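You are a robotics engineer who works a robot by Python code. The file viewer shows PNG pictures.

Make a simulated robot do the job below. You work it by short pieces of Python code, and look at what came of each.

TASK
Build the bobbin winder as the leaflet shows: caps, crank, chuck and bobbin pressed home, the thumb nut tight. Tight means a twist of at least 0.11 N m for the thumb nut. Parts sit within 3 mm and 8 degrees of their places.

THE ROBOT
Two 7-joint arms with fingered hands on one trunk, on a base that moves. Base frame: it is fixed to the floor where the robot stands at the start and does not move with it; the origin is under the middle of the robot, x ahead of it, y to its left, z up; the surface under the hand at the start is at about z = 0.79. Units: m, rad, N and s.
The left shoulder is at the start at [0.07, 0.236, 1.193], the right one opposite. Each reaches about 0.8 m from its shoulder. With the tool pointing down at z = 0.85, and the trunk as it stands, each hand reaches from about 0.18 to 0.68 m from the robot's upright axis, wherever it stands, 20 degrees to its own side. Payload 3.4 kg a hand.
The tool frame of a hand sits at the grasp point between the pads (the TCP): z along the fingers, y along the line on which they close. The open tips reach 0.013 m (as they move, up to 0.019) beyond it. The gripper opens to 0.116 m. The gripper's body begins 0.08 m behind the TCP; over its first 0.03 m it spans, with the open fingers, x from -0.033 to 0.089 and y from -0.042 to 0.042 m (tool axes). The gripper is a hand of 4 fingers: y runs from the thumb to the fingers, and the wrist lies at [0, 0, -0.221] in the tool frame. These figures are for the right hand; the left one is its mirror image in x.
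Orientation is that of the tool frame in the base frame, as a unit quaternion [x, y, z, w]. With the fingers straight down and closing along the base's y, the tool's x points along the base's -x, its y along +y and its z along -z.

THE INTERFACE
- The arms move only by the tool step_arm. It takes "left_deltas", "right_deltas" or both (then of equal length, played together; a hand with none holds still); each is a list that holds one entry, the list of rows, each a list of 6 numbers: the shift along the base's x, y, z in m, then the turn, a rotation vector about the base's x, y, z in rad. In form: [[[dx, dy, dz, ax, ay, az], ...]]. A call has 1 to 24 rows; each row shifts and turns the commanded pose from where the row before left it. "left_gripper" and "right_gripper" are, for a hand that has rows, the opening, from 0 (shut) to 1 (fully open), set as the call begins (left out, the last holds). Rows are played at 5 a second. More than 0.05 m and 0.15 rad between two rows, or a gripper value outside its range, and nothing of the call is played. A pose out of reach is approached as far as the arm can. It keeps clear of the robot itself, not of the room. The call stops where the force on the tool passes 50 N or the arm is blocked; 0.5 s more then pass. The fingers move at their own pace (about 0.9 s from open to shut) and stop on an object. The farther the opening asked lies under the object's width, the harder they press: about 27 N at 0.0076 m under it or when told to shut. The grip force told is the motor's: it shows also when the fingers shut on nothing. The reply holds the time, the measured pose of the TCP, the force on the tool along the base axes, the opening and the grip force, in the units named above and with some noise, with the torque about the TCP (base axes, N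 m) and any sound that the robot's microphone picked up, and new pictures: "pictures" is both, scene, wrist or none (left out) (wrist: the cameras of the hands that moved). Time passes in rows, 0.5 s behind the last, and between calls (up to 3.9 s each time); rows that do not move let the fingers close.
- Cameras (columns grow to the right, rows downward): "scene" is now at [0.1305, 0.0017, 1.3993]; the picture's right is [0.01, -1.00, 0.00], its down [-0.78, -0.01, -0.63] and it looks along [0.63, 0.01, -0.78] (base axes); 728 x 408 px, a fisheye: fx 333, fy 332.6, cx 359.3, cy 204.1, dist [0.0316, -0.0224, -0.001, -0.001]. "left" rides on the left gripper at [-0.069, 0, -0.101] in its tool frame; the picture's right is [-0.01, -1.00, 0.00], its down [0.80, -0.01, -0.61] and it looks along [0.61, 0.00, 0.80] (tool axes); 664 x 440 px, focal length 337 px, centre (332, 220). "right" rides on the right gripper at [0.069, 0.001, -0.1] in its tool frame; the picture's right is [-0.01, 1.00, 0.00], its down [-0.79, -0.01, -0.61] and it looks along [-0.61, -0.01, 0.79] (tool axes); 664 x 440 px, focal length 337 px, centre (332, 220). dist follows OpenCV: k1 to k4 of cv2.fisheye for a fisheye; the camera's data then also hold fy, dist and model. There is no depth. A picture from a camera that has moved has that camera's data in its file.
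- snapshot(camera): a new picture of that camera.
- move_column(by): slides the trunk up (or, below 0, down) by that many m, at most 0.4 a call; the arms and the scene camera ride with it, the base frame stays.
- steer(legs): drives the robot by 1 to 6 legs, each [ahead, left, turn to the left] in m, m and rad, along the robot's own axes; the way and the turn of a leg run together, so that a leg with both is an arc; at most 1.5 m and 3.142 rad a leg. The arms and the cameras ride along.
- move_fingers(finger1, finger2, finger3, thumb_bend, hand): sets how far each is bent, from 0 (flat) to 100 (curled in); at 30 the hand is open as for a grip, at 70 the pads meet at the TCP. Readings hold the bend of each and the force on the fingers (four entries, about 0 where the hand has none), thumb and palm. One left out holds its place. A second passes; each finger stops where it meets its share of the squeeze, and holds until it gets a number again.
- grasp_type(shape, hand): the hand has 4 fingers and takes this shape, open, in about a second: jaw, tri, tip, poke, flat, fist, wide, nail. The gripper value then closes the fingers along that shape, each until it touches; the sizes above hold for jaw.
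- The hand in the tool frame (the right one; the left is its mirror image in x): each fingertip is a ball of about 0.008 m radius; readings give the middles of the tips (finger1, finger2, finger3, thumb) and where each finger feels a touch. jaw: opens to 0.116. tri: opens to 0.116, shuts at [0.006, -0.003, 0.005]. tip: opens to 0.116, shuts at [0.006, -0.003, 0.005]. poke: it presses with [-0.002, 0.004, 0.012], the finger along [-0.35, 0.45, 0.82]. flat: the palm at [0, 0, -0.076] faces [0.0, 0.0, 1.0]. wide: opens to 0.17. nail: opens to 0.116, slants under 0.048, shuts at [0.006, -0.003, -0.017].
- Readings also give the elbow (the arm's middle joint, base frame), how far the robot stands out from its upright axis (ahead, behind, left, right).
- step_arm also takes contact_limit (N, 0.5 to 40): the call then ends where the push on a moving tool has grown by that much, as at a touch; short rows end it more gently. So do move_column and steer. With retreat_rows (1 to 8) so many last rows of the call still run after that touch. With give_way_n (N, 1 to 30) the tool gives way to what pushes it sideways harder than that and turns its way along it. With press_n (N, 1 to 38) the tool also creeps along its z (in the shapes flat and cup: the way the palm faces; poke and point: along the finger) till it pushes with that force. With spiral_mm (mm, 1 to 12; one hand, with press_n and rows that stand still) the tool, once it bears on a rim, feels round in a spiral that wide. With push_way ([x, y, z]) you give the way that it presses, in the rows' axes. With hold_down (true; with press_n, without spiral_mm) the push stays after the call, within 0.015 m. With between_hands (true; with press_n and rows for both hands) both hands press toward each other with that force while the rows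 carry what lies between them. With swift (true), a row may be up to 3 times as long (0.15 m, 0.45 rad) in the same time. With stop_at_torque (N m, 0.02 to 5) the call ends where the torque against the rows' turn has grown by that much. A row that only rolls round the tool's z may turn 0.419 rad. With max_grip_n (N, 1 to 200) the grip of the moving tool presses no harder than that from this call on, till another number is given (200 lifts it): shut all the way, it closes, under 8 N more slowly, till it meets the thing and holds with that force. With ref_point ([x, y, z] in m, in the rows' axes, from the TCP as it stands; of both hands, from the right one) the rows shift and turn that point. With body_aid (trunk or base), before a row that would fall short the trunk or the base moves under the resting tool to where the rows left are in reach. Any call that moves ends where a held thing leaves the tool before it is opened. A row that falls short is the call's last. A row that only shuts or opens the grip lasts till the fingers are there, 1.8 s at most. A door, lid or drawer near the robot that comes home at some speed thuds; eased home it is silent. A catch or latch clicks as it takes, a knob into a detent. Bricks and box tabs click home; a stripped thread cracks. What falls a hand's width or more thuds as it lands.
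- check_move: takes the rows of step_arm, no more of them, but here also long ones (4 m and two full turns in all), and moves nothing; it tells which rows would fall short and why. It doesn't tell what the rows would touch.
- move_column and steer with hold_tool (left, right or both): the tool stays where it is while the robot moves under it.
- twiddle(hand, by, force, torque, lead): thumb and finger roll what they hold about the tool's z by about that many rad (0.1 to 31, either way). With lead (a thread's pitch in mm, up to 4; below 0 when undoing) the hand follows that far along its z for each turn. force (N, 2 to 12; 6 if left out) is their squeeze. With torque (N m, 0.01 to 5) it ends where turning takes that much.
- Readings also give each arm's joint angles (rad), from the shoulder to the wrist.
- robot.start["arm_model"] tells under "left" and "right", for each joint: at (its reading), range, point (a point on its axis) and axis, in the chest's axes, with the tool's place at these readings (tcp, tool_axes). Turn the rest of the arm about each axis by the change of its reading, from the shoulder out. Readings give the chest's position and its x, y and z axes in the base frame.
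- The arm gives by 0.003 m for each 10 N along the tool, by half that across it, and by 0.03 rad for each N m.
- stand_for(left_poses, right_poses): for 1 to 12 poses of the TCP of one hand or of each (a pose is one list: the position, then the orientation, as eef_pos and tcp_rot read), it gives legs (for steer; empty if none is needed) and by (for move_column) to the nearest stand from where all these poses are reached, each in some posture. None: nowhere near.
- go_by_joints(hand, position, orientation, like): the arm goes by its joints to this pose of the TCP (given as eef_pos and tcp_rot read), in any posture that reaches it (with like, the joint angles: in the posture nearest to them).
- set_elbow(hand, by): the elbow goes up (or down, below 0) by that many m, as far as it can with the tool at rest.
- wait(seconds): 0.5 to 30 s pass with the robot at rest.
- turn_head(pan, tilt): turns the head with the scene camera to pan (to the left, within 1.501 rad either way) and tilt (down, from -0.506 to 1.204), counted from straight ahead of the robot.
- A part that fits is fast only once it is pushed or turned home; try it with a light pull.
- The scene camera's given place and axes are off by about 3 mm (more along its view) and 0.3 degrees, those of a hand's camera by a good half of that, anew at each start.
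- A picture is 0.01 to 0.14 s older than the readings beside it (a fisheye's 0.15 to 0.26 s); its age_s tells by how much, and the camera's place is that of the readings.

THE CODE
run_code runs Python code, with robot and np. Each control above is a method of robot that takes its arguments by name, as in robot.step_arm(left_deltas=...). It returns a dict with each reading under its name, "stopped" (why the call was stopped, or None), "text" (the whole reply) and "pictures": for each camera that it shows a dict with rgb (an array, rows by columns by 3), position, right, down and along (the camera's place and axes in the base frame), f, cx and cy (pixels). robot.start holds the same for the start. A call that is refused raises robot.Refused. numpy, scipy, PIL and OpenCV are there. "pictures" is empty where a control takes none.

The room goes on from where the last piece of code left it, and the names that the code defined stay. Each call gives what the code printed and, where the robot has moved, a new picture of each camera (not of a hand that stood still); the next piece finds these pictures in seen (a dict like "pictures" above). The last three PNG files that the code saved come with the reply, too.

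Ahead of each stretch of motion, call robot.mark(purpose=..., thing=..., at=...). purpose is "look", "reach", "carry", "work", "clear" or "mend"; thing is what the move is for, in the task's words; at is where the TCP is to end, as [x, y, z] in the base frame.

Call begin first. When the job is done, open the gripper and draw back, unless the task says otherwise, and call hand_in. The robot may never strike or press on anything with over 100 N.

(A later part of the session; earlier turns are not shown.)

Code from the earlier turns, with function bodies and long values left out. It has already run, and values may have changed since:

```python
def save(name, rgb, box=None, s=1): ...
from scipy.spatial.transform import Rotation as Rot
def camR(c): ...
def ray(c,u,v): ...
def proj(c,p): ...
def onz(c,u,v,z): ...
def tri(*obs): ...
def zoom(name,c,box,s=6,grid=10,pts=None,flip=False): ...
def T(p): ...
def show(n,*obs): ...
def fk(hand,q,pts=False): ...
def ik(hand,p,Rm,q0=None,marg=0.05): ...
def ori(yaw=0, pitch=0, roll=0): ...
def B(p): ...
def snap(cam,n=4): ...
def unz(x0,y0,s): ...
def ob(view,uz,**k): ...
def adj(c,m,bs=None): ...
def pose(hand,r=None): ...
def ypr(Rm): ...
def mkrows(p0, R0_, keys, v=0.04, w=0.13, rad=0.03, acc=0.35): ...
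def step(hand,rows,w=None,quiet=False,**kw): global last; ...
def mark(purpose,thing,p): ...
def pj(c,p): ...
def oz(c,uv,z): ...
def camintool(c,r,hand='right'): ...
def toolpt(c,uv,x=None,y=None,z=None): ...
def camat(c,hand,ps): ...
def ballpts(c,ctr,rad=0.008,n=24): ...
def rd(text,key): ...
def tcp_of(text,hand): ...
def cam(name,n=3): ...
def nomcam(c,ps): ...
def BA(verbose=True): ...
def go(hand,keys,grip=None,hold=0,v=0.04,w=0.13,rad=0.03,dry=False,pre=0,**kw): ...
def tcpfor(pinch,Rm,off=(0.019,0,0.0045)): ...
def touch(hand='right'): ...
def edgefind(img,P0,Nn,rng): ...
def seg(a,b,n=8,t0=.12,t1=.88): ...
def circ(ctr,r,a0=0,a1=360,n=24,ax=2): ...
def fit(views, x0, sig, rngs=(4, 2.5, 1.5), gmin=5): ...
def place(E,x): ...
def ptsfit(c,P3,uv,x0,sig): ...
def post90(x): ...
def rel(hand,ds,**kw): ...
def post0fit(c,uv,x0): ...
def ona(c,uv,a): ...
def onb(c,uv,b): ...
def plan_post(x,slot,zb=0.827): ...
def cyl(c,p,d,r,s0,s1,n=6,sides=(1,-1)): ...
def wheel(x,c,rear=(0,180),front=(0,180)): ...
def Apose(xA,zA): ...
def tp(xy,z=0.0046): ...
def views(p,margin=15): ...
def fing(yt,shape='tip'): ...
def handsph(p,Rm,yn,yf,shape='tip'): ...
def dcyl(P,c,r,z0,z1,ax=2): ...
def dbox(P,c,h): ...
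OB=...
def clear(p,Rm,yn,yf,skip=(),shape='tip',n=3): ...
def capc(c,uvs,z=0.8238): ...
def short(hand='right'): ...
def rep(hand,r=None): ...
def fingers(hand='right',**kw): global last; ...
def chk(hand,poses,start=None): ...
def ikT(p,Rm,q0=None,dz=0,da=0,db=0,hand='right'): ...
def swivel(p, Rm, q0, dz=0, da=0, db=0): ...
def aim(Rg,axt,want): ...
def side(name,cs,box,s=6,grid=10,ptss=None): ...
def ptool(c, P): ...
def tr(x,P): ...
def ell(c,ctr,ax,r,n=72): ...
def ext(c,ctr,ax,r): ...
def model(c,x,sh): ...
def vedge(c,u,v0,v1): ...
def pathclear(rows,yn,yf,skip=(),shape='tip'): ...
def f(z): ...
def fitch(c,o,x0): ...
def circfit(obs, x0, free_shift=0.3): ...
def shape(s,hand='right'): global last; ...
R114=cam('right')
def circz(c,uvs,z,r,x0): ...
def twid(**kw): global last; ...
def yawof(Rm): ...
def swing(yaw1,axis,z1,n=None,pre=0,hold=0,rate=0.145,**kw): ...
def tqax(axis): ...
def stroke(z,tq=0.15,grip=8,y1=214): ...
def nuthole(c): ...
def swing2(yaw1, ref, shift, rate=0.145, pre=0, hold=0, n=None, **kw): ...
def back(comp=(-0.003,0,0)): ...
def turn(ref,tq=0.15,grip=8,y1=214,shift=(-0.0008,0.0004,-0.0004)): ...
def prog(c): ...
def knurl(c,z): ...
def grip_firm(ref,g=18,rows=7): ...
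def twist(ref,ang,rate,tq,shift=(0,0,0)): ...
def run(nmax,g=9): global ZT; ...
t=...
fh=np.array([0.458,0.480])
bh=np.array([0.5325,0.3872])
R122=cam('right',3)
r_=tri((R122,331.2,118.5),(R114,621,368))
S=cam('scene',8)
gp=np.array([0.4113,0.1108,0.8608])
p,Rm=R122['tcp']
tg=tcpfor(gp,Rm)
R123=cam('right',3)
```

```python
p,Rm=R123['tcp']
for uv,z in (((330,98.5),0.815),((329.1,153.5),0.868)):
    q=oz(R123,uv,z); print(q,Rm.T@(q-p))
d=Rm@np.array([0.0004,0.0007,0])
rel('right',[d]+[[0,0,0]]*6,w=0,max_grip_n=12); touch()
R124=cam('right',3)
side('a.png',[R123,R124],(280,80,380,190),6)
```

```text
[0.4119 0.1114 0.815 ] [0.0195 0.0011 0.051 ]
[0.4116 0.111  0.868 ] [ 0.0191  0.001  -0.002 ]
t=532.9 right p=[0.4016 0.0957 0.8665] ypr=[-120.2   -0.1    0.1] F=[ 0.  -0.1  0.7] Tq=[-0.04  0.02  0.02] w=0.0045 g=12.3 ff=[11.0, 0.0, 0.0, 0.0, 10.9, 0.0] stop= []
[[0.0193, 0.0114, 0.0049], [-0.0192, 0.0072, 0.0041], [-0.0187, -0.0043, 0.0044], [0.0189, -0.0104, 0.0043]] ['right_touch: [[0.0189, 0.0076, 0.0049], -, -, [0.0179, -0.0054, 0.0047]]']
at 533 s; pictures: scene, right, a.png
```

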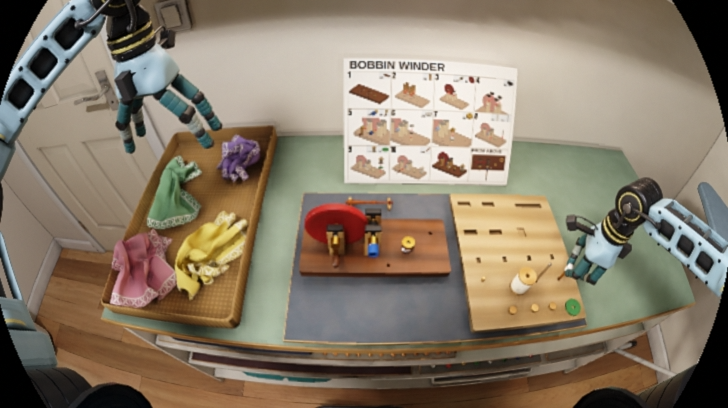

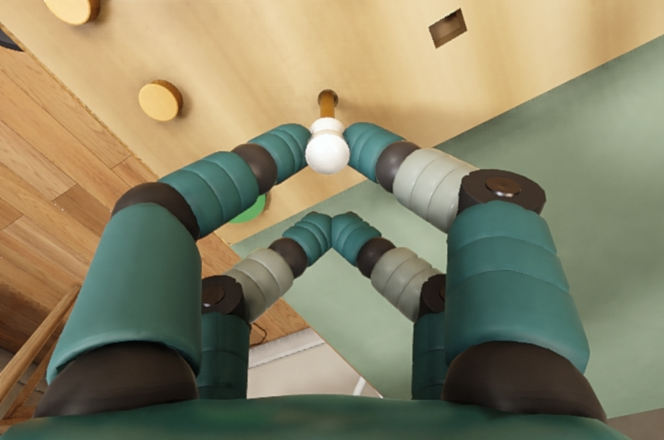

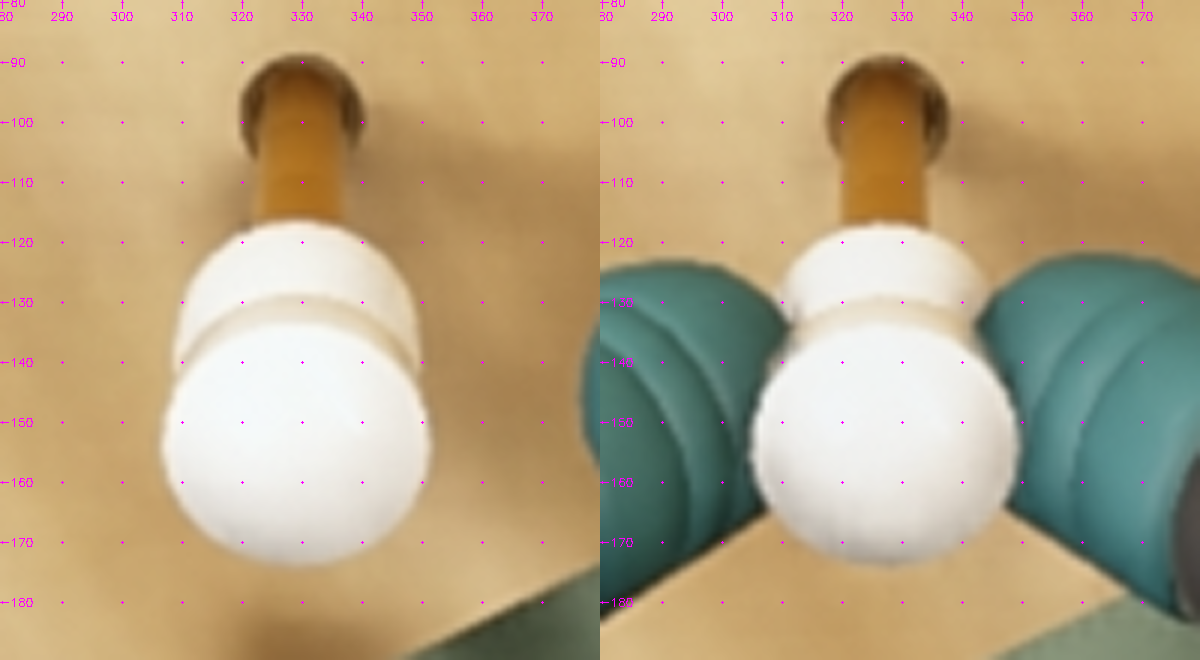

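```python
p,Rm=pose('right')
Rd=ori(255); hv=tcpfor((*fh,0.893),Rd)
keys=[(p+[0,0,0.04],None,0.012),(p+[0.02,0.03,0.10],None),(hv+[-0.003,-0.02,0.045],Rd),(hv,Rd,0.015)]
rows=go('right',keys,dry=True); pathclear(rows,0.012,0.007,skip=('guide',))
# clearance of the rod tip on the way
P0,R0x=pose('right'); wv=[]
for r in rows:
    for k in range(3):
        P0=P0+T(r[:3])/3; R0x=Rot.from_rotvec(T(r[3:])/3).as_matrix()@R0x
        pts=np.array([np.r_[P0+R0x@np.array([0.019,0,z]),0.003] for z in np.linspace(0.01,0.071,10)])
        wv+= [(round(float((f(pts,*a)-0.003).min())*1000,1),k_) for k_,(f,a) in OB.items() if k_!='guide']
o={}
for d,k_ in sorted(wv): o.setdefault(k_,d)
print(list(o.items())[:6])
```

```text
18 every row is in reach
right fingertips at the last pose, as now bent (base frame): [[0.619, 0.254, 0.892], [0.592, 0.227, 0.893], [0.583, 0.234, 0.893], [0.601, 0.268, 0.893]]
[(11.6, 'chuck', 'near-', 17), (20.3, 's4', 'near+', 16), (39.8, 'pin', 'near-', 0), (80.0, 'spool', 'far-', 9), (86.6, 'nut', 'near+', 12)]
[('board', 2.5), ('pin', 15.8), ('chuck', 19.0), ('saxle', 25.3), ('s4', 25.5), ('nut', 25.9)]
at 533 s; pictures: scene
```

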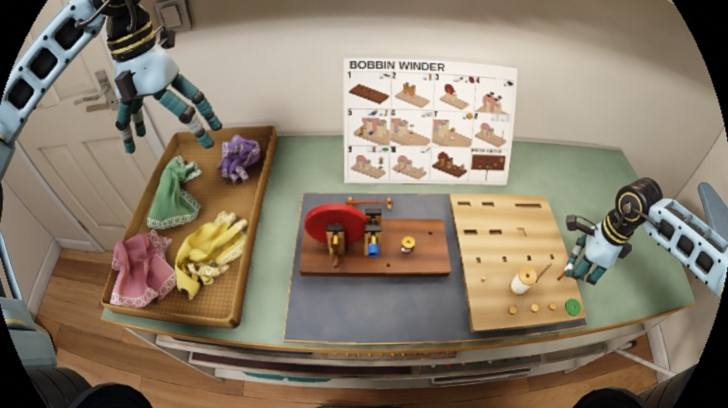

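```python
p,Rm=pose('right')
mark('carry','thread guide',tcpfor((*fh,0.866),Rd))
go('right',[(p+[0,0,0.032],None,0.012)])
R125=cam('right',3)
side('a.png',[R124,R125],(280,60,380,190),6)
```

```text
t=534.2 right p=[0.4026 0.0958 0.8989] ypr=[-120.2   -0.1    0.1] F=[-0.9  0.3  0.7] Tq=[-0.02  0.01 -0.03] w=0.0045 g=11.5 ff=[11.1, 0.0, 0.1, 0.1, 11.2, 0.1] stop= []
at 534 s; pictures: scene, right, a.png
```

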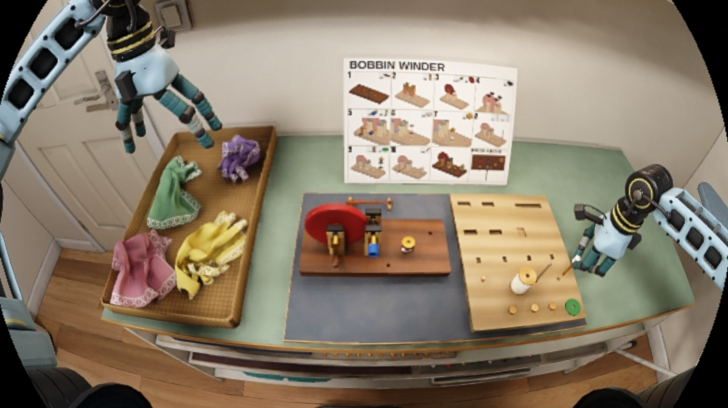

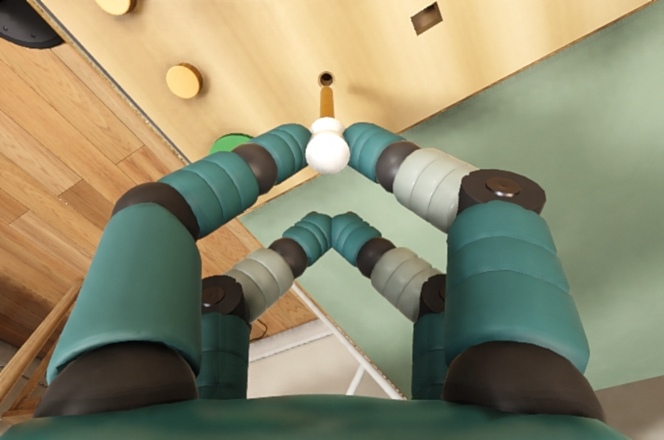

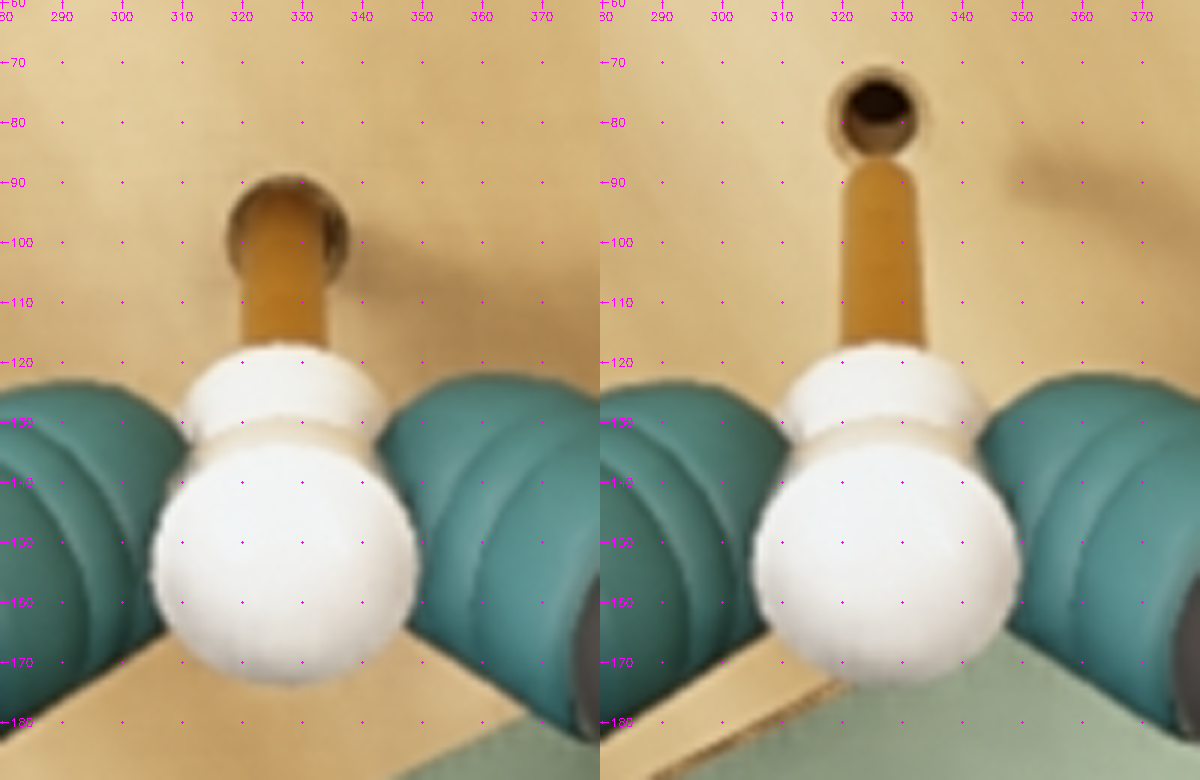

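```python
gt=toolpt(R125,(326.3,91.3),x=0.0195); print('tip',gt, toolpt(R125,(327.3,153.7),z=-0.0015))
p,Rm=pose('right')
hv=tcpfor((*fh,0.821+0.010),Rd,gt)
keys=[(p+[0.004,0.004,0.03],None),(p+[0.025,0.04,0.07],None),(hv+[-0.003,-0.02,0.05],Rd),(hv,Rd,0.015)]
go('right',keys)
R126=cam('right',3)
zoom('a.png',R126,(280,50,380,190),8,10,pts=[pj(R126,(*fh,0.821))])
```

```text
tip [ 0.0195 -0.0007  0.0615] [ 0.0188  0.0004 -0.0015]
t=538.6 right p=[0.4526 0.4589 0.8904] ypr=[-104.9   -0.    -0. ] F=[ 0.6  0.2 -1. ] Tq=[-0.02 -0.02 -0.01] w=0.0045 g=11.6 ff=[11.5, 0.0, 0.0, 0.0, 11.6, 0.0] stop= []
at 539 s; pictures: scene, right, a.png
```

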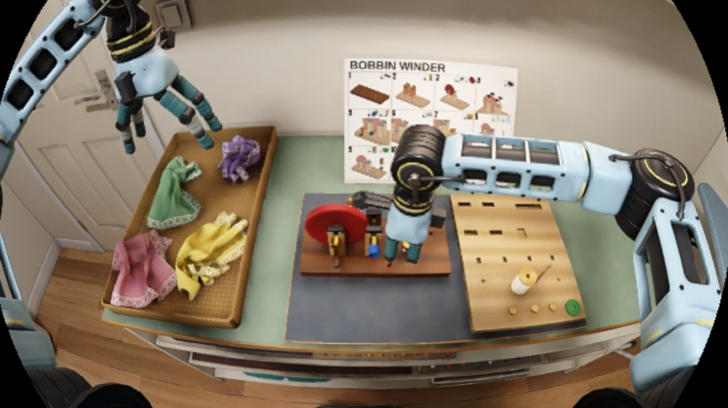

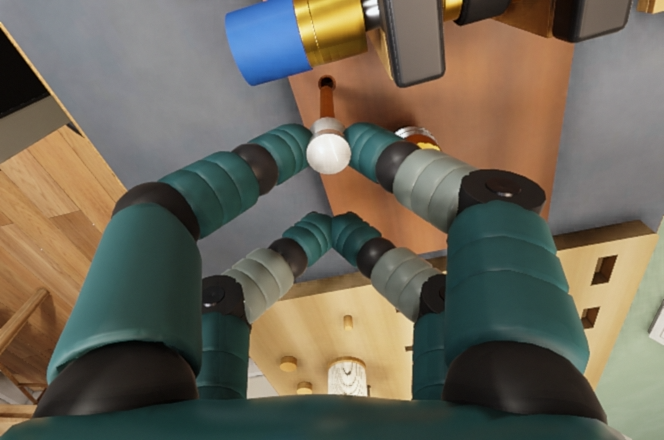

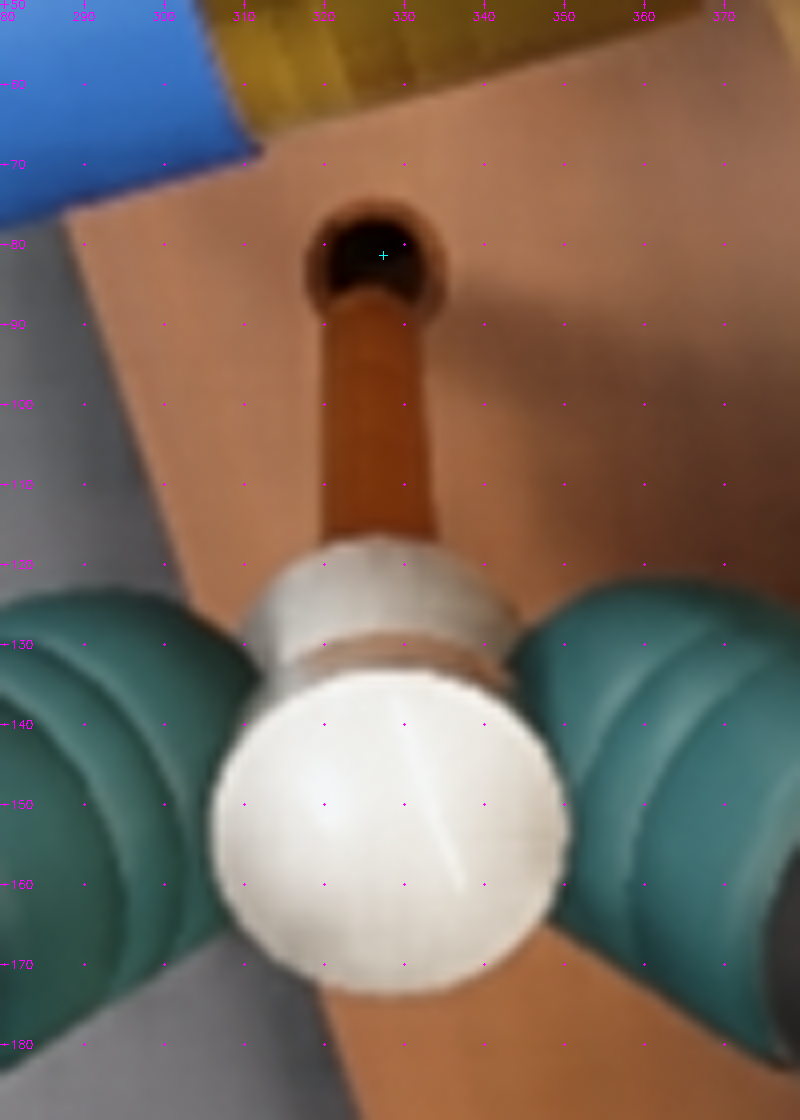

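```python
p,Rm=R126['tcp']
h=oz(R126,(326.5,83.2),0.821); gt=toolpt(R126,(326.0,91.3),z=0.0615); tip=p+Rm@gt
print(h,tip,h-tip,Rm.T@(h-tip))
d=(h-tip); dz=d[2]
rel('right',[[d[0]*.6,d[1]*.6,-0.002],[d[0]*.4,d[1]*.4,-0.002]]+[[0,0,-0.003]]*9,contact_limit=3)
R127=cam('right',3)
side('a.png',[R126,R127],(280,60,380,190),6)
```

```text
[0.4573 0.4793 0.821 ] [0.4568 0.478  0.8289] [ 0.0005  0.0014 -0.0079] [0.0015 0.0002 0.0079]
t=541.0 right p=[0.4545 0.4607 0.8706] ypr=[-104.9   -0.     0.2] F=[-0.1  0.3  0.4] Tq=[-0.01  0.02  0.02] w=0.0045 g=11.7 ff=[12.5, 0.0, 0.0, 0.0, 12.8, 0.0] stop=stopped in row 10 (right hand): the force on the tool changed by as much as was asked; the []
at 541 s; pictures: scene, right, a.png
```

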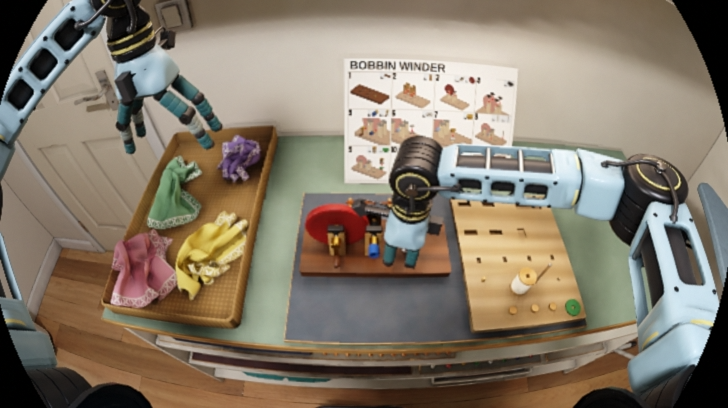

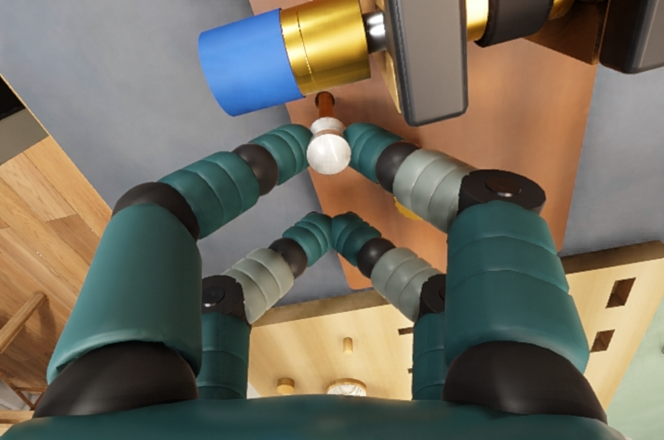

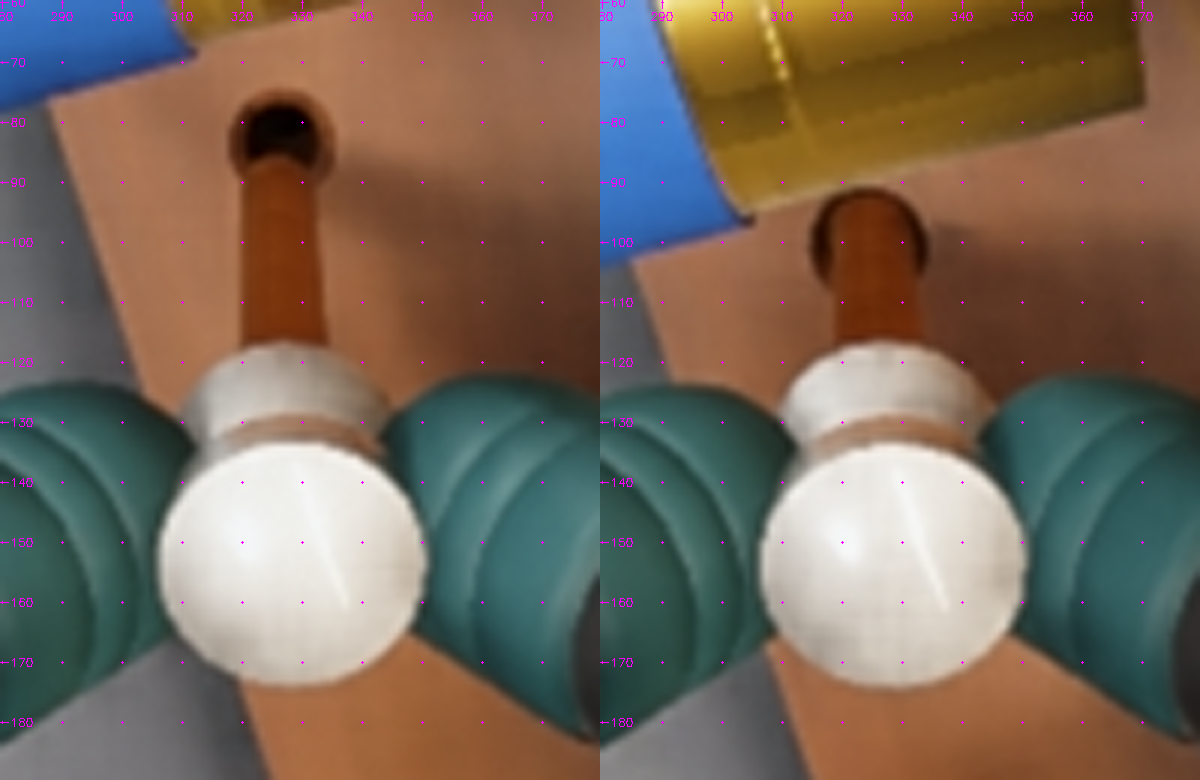

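```python
p,Rm=pose('right')
OB['guide']=(dcyl,((0.458,0.480),0.0072,0.82,0.875))
Rg=ori(240); pp_=np.array([0.4123,0.1717,0.877]); hov=tcpfor(pp_+[0,0,0.024],Rg)
mark('clear','thread guide',p+[0,0,0.04])
go('right',[(p+[0,0,0.04],None)],grip=0.026,pre=3)
p1,_=pose('right')
mark('reach','spool pin',tcpfor(pp_,Rg))
keys=[(p1+[0,-0.03,0.025],None),(hov+[0,0.0,0.035],Rg),(hov,Rg,0.02)]
rows,_,_=mkrows(*pose('right'),keys); pathclear(rows,0.021,0.021)
go('right',keys,grip=0.026)
R128=cam('right',3)
zoom('a.png',R128,(270,50,390,190),7,10,pts=[pj(R128,(0.4123,0.1717,z)) for z in (0.815,0.877,0.887)])
```

```text
t=543.5 right p=[0.4543 0.4605 0.9116] ypr=[-104.9    0.1    0.1] F=[ 0.1 -0.4 -0.4] Tq=[-0.01 -0.03  0.02] w=0.0267 g=0.0 ff=[0.1, 0.1, 0.0, 0.1, 0.0, 0.0] stop= []
[(14.7, 'pin', 'near-', 11), (18.2, 's4', 'near+', 0), (56.1, 'guide', 'near-', 2), (61.7, 'spool', 'far-', 6), (79.0, 'nut', 'near+', 3)]
t=547.0 right p=[0.4021 0.1571 0.9038] ypr=[-119.8    0.1    0.1] F=[ 0.2  0.5 -0.1] Tq=[ 0.02 -0.01 -0.01] w=0.0267 g=0.1 ff=[0.1, 0.0, 0.0, 0.0, 0.1, 0.0] stop= []
at 547 s; pictures: scene, right, a.png
```

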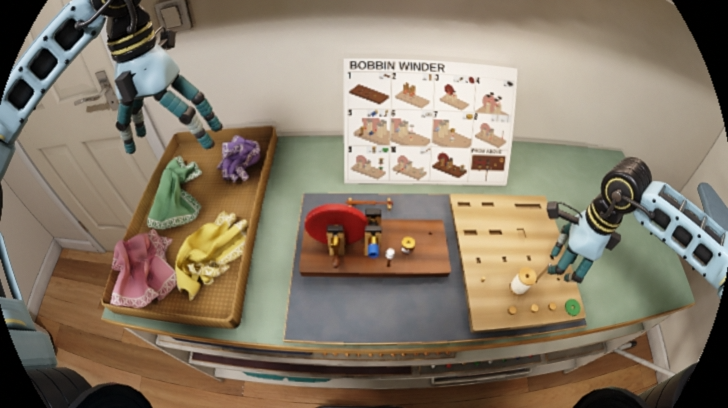

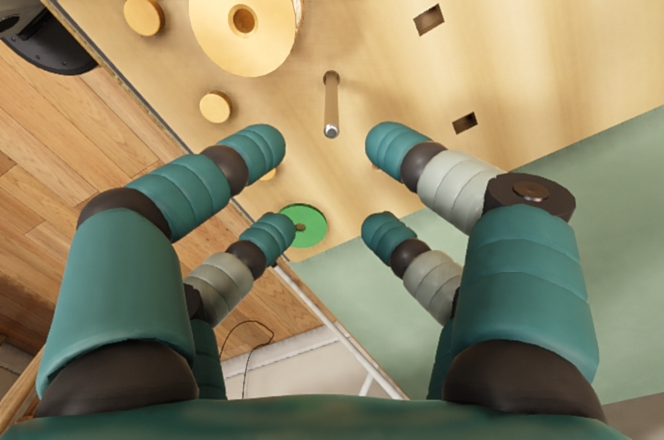

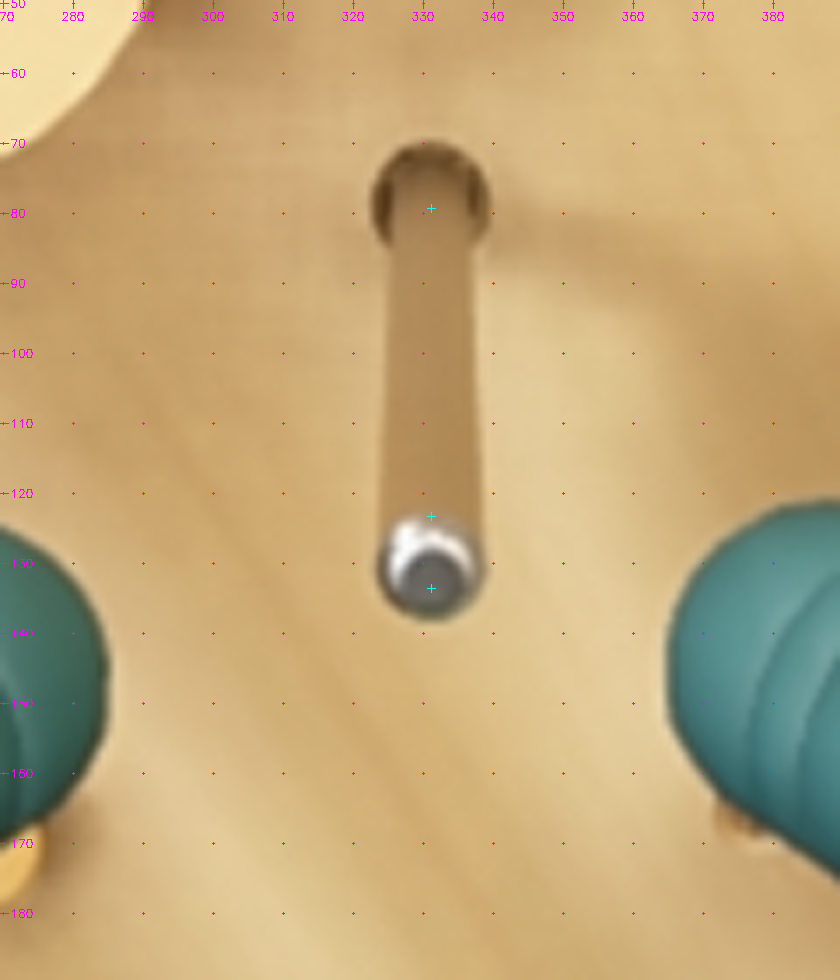

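```python
p,Rm=R128['tcp']
b0=oz(R128,(331,78.3),0.815); t0=oz(R128,(331.3,132.6),0.887); print(b0,t0)
pp_=b0+(t0-b0)*(0.876-0.815)/(0.072)
tg=tcpfor(pp_,Rm,(0.019,0.0,0.0045)); print(tg-p)
go('right',[(pose('right')[0]+(tg-p),None,0.01)])
R129=cam('right',3)
zoom('a.png',R129,(270,60,390,190),7,10,pts=[pj(R129,b0),pj(R129,t0),pj(R129,pp_)])
```

```text
[0.4125 0.1722 0.815 ] [0.4125 0.172  0.887 ]
[ 0.001  -0.0015 -0.0233]
t=548.1 right p=[0.4027 0.1555 0.8815] ypr=[-119.8    0.     0.2] F=[-0.   0.3 -0.5] Tq=[ 0.02  0.03 -0.03] w=0.0267 g=0.1 ff=[0.0, 0.0, 0.0, 0.1, 0.1, 0.0] stop= []
at 548 s; pictures: scene, right, a.png
```

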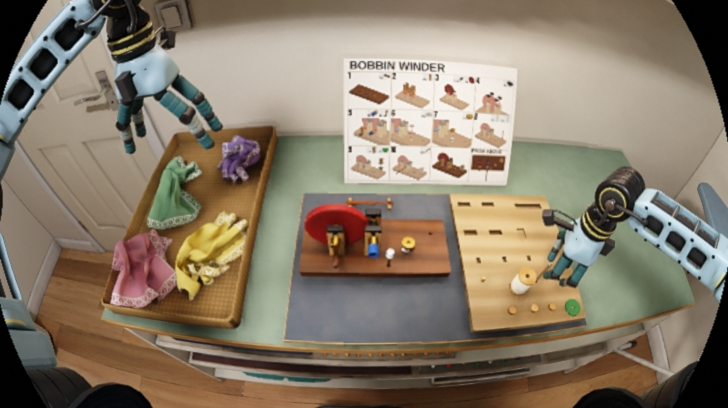

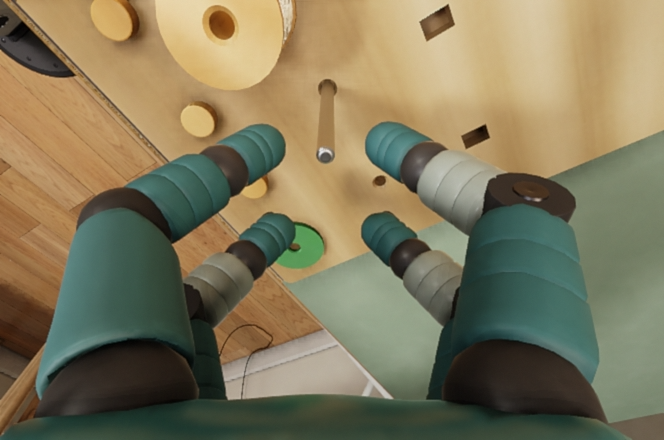

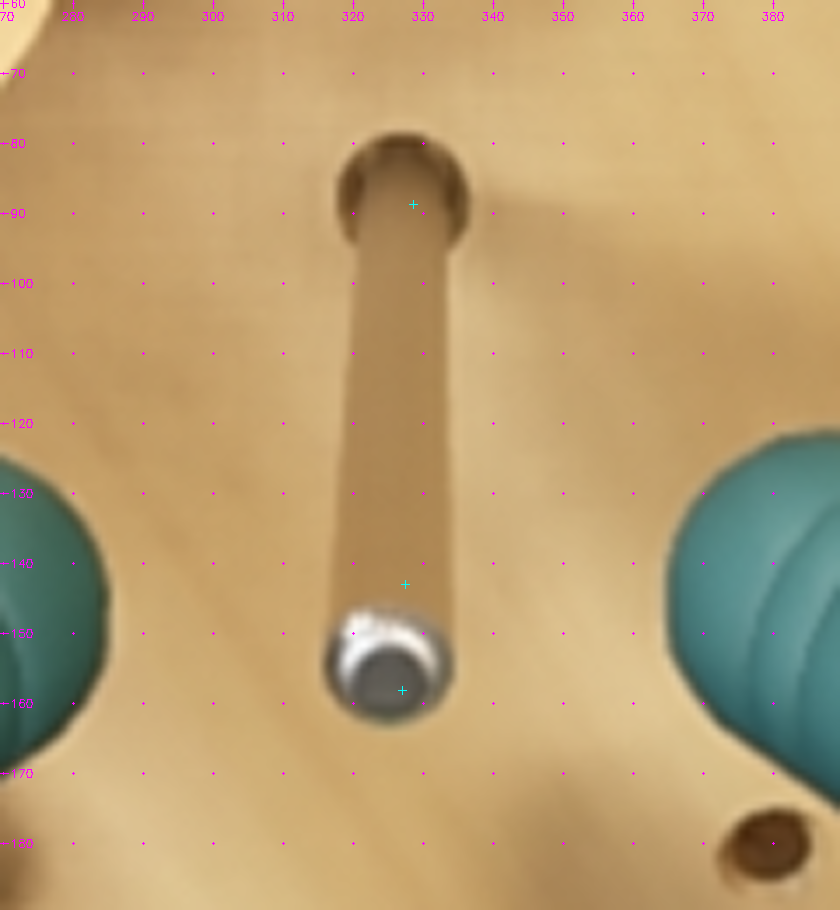

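```python
p,Rm=R129['tcp']
for uv,z in (((327.1,88),0.815),((325.2,156.7),0.887)):
    q=oz(R129,uv,z); print(q,Rm.T@(q-p))
d=Rm@np.array([0.0006,0.0,0])
rel('right',[d]+[[0,0,0]]*6,w=0,max_grip_n=10); touch()
R130=cam('right',3)
side('a.png',[R129,R130],(280,70,380,180),6)
```

```text
[0.4121 0.1728 0.815 ] [ 0.0195 -0.0003  0.0666]
[0.4123 0.1727 0.887 ] [ 0.0198 -0.0002 -0.0054]
t=550.4 right p=[0.4044 0.1561 0.8828] ypr=[-119.8    0.1    0.1] F=[0.4 0.6 0.6] Tq=[0.03 0.   0.  ] w=0.0017 g=9.9 ff=[9.4, 0.0, 0.0, 0.1, 9.3, 0.0] stop= []
[[0.0187, 0.0065, 0.0034], [-0.0182, 0.0075, 0.0041], [-0.0191, -0.0044, 0.003], [0.0194, -0.0087, 0.0032]] ['right_touch: [[0.0187, 0.002, 0.0039], -, -, [0.0176, -0.0033, 0.0035]]']
at 550 s; pictures: scene, right, a.png
```

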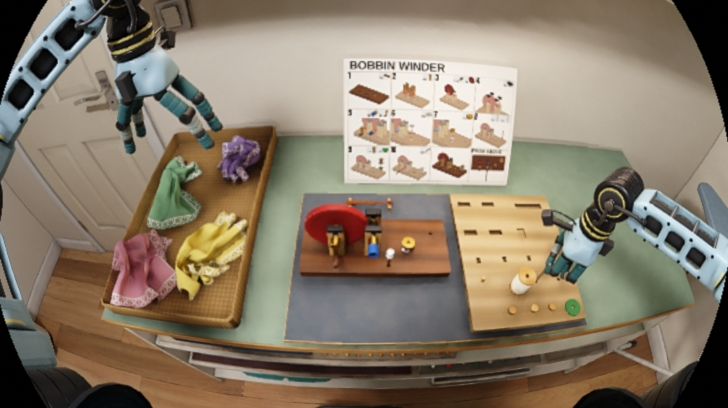

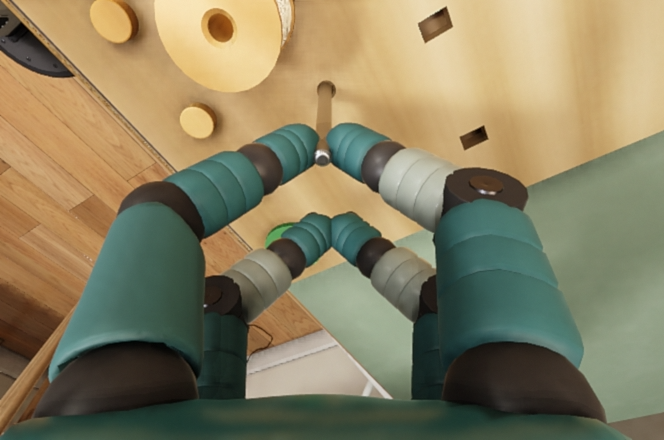

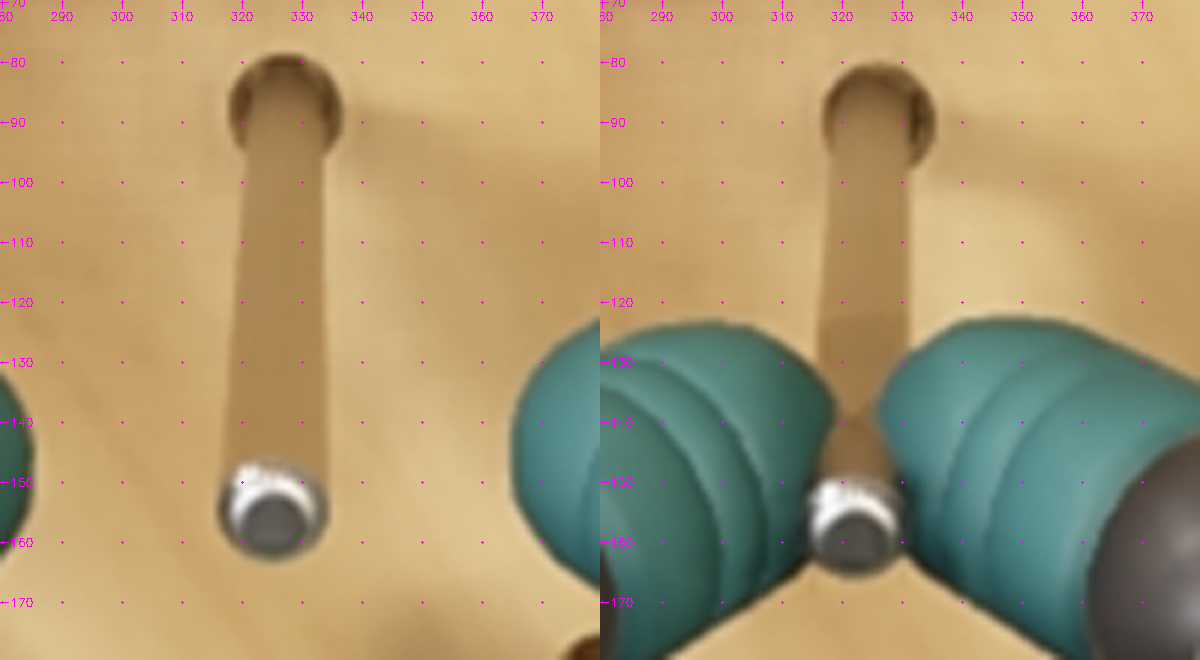

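```python
p,Rm=pose('right')
Rd=ori(240)
mark('carry','spool pin',tcpfor((*bh,0.880),Rd))
go('right',[(p+[0,0,0.03],None,0.012)])
R131=cam('right',3)
side('a.png',[R130,R131],(280,55,380,180),6)
```

```text
t=551.6 right p=[0.403  0.1546 0.911 ] ypr=[-119.8    0.2    0.2] F=[ 0.1 -0.2  0.1] Tq=[-0.02  0.01 -0.01] w=0.0017 g=9.6 ff=[9.3, 0.0, 0.0, 0.0, 9.3, 0.0] stop= []
at 552 s; pictures: scene, right, a.png
```

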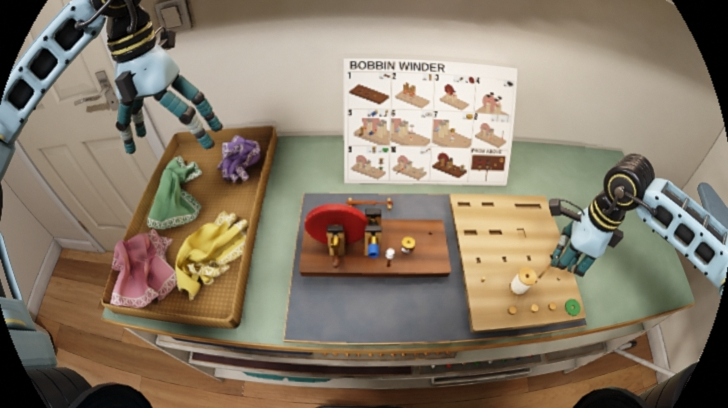

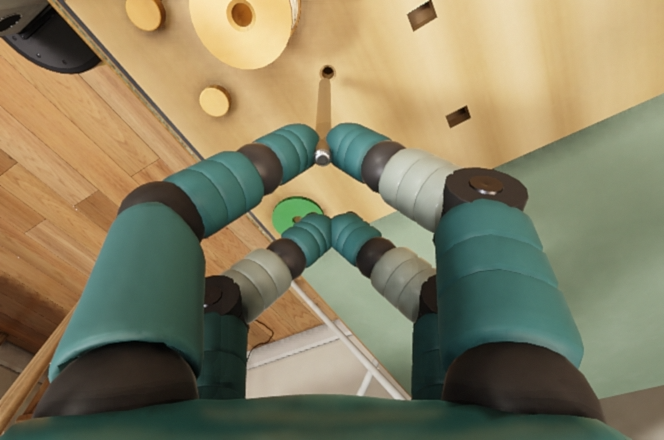

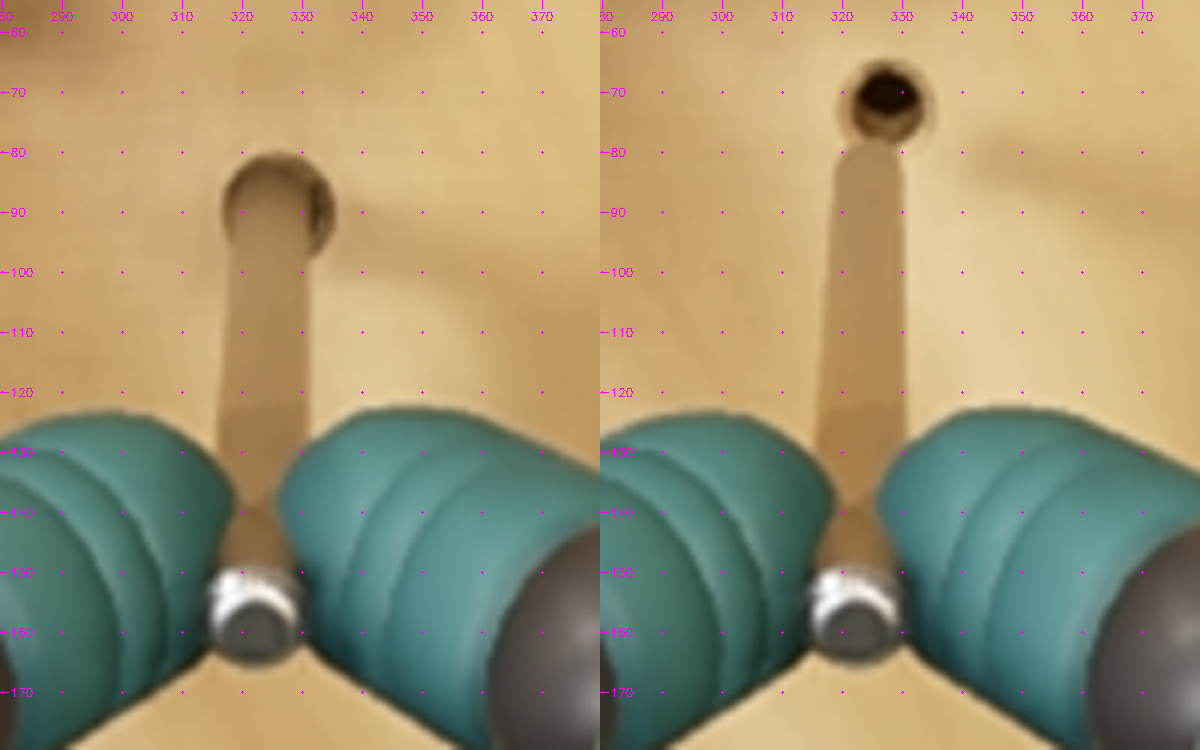

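```python
p0,R0_=R130['tcp']; q=oz(R130,(324.8,89.3),0.815); hq=R0_.T@(q-p0); print('axis at tray',hq,'top',toolpt(R131,(322.3,159.5),z=-0.0054))
gt=toolpt(R131,(324.5,83.5),x=hq[0]); print('tip',gt)
p,Rm=pose('right')
hv=tcpfor((*bh,0.821+0.012),Rd,gt)
keys=[(p+[0.012,0.0,0.035],None),(p+[0.05,0.03,0.05],None),(hv+[-0.005,-0.015,0.04],Rd),(hv,Rd,0.015)]
rows=go('right',keys,dry=True)
def tipclear(rows,pts_tool,r,skip=()):
    P0,R0x=pose('right'); wv=[]
    for r_ in rows:
        for k in range(3):
            P0=P0+T(r_[:3])/3; R0x=Rot.from_rotvec(T(r_[3:])/3).as_matrix()@R0x
            pts=np.array([np.r_[P0+R0x@np.array(q),r] for q in pts_tool])
            wv+= [(round(float((f(pts,*a)-r).min())*1000,1),k_) for k_,(f,a) in OB.items() if k_ not in skip]
    o={}
    for d,k_ in sorted(wv): o.setdefault(k_,d)
    print(list(o.items())[:6])
tipclear(rows,[(0.019,0,z) for z in np.linspace(0,gt[2],12)],0.003,skip=('pin',)); pathclear(rows,0.008,0.007,skip=('pin',))
```

```text
axis at tray [ 0.0186 -0.0015  0.0678] top [ 0.0188 -0.0011 -0.0054]
tip [ 0.0186 -0.0018  0.0776]
12 every row is in reach
right fingertips at the last pose, as now bent (base frame): [[0.647, 0.142, 0.908], [0.617, 0.119, 0.908], [0.61, 0.128, 0.908], [0.638, 0.155, 0.908]]
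[('board', 9.0), ('spool', 23.8), ('nut', 53.7), ('discs', 54.4), ('peg2', 55.4), ('collar', 58.7)]
[(41.8, 'spool', 'near-', 0), (64.8, 'nut', 'near-', 11), (120.4, 'board', 'near-', 7)]
at 552 s; pictures: scene
```

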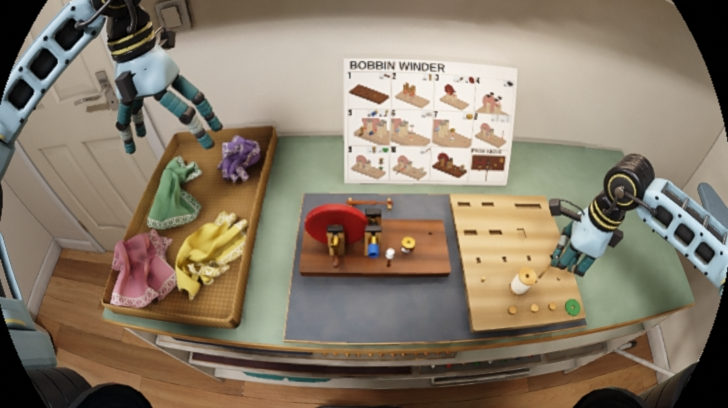

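```python
go('right',keys)
R132=cam('right',3)
zoom('a.png',R132,(280,50,380,180),8,10,pts=[pj(R132,(*bh,0.821))])
```

```text
t=554.9 right p=[0.5243 0.3707 0.9133] ypr=[-120.4   -0.3   -0.2] F=[ 0.2 -0.7 -0.2] Tq=[0.01 0.01 0.01] w=0.0018 g=9.8 ff=[9.3, 0.0, 0.0, 0.0, 9.2, 0.0] stop= []
at 555 s; pictures: scene, right, a.png
```

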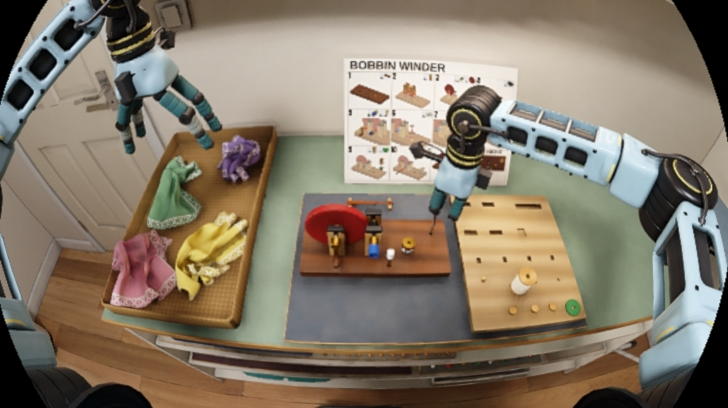

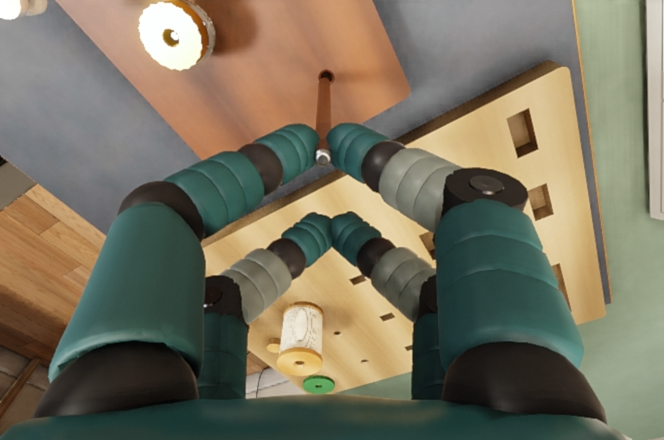

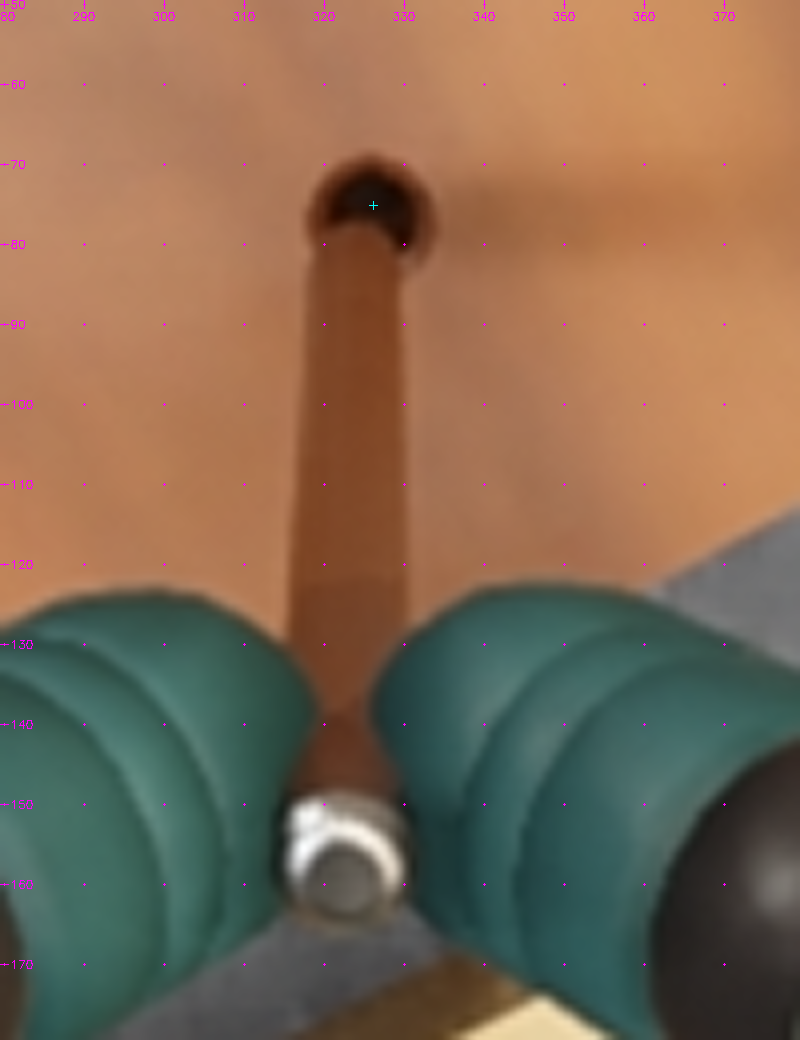

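```python
p,Rm=R132['tcp']
h=oz(R132,(326.0,76.7),0.821); gt=toolpt(R132,(323.7,83.2),z=0.0776); tip=p+Rm@gt
print(h,tip,h-tip,Rm.T@(h-tip))
d=(h-tip)+[0,0,0.004]
rel('right',[d*.35,d*.35,d*.3],contact_limit=3)
R133=cam('right',3)
side('a.png',[R132,R133],(295,60,355,110),9)
```

```text
[0.532  0.3866 0.821 ] [0.5316 0.3877 0.8356] [ 0.0004 -0.0011 -0.0146] [-0.0006  0.001   0.0146]
t=556.1 right p=[0.5252 0.3688 0.9015] ypr=[-120.4   -0.3   -0.3] F=[ 0.7  0.2 -0.6] Tq=[ 0.01  0.   -0.02] w=0.0018 g=10.3 ff=[9.2, 0.0, 0.0, 0.1, 9.2, 0.0] stop= []
at 556 s; pictures: scene, right, a.png
```

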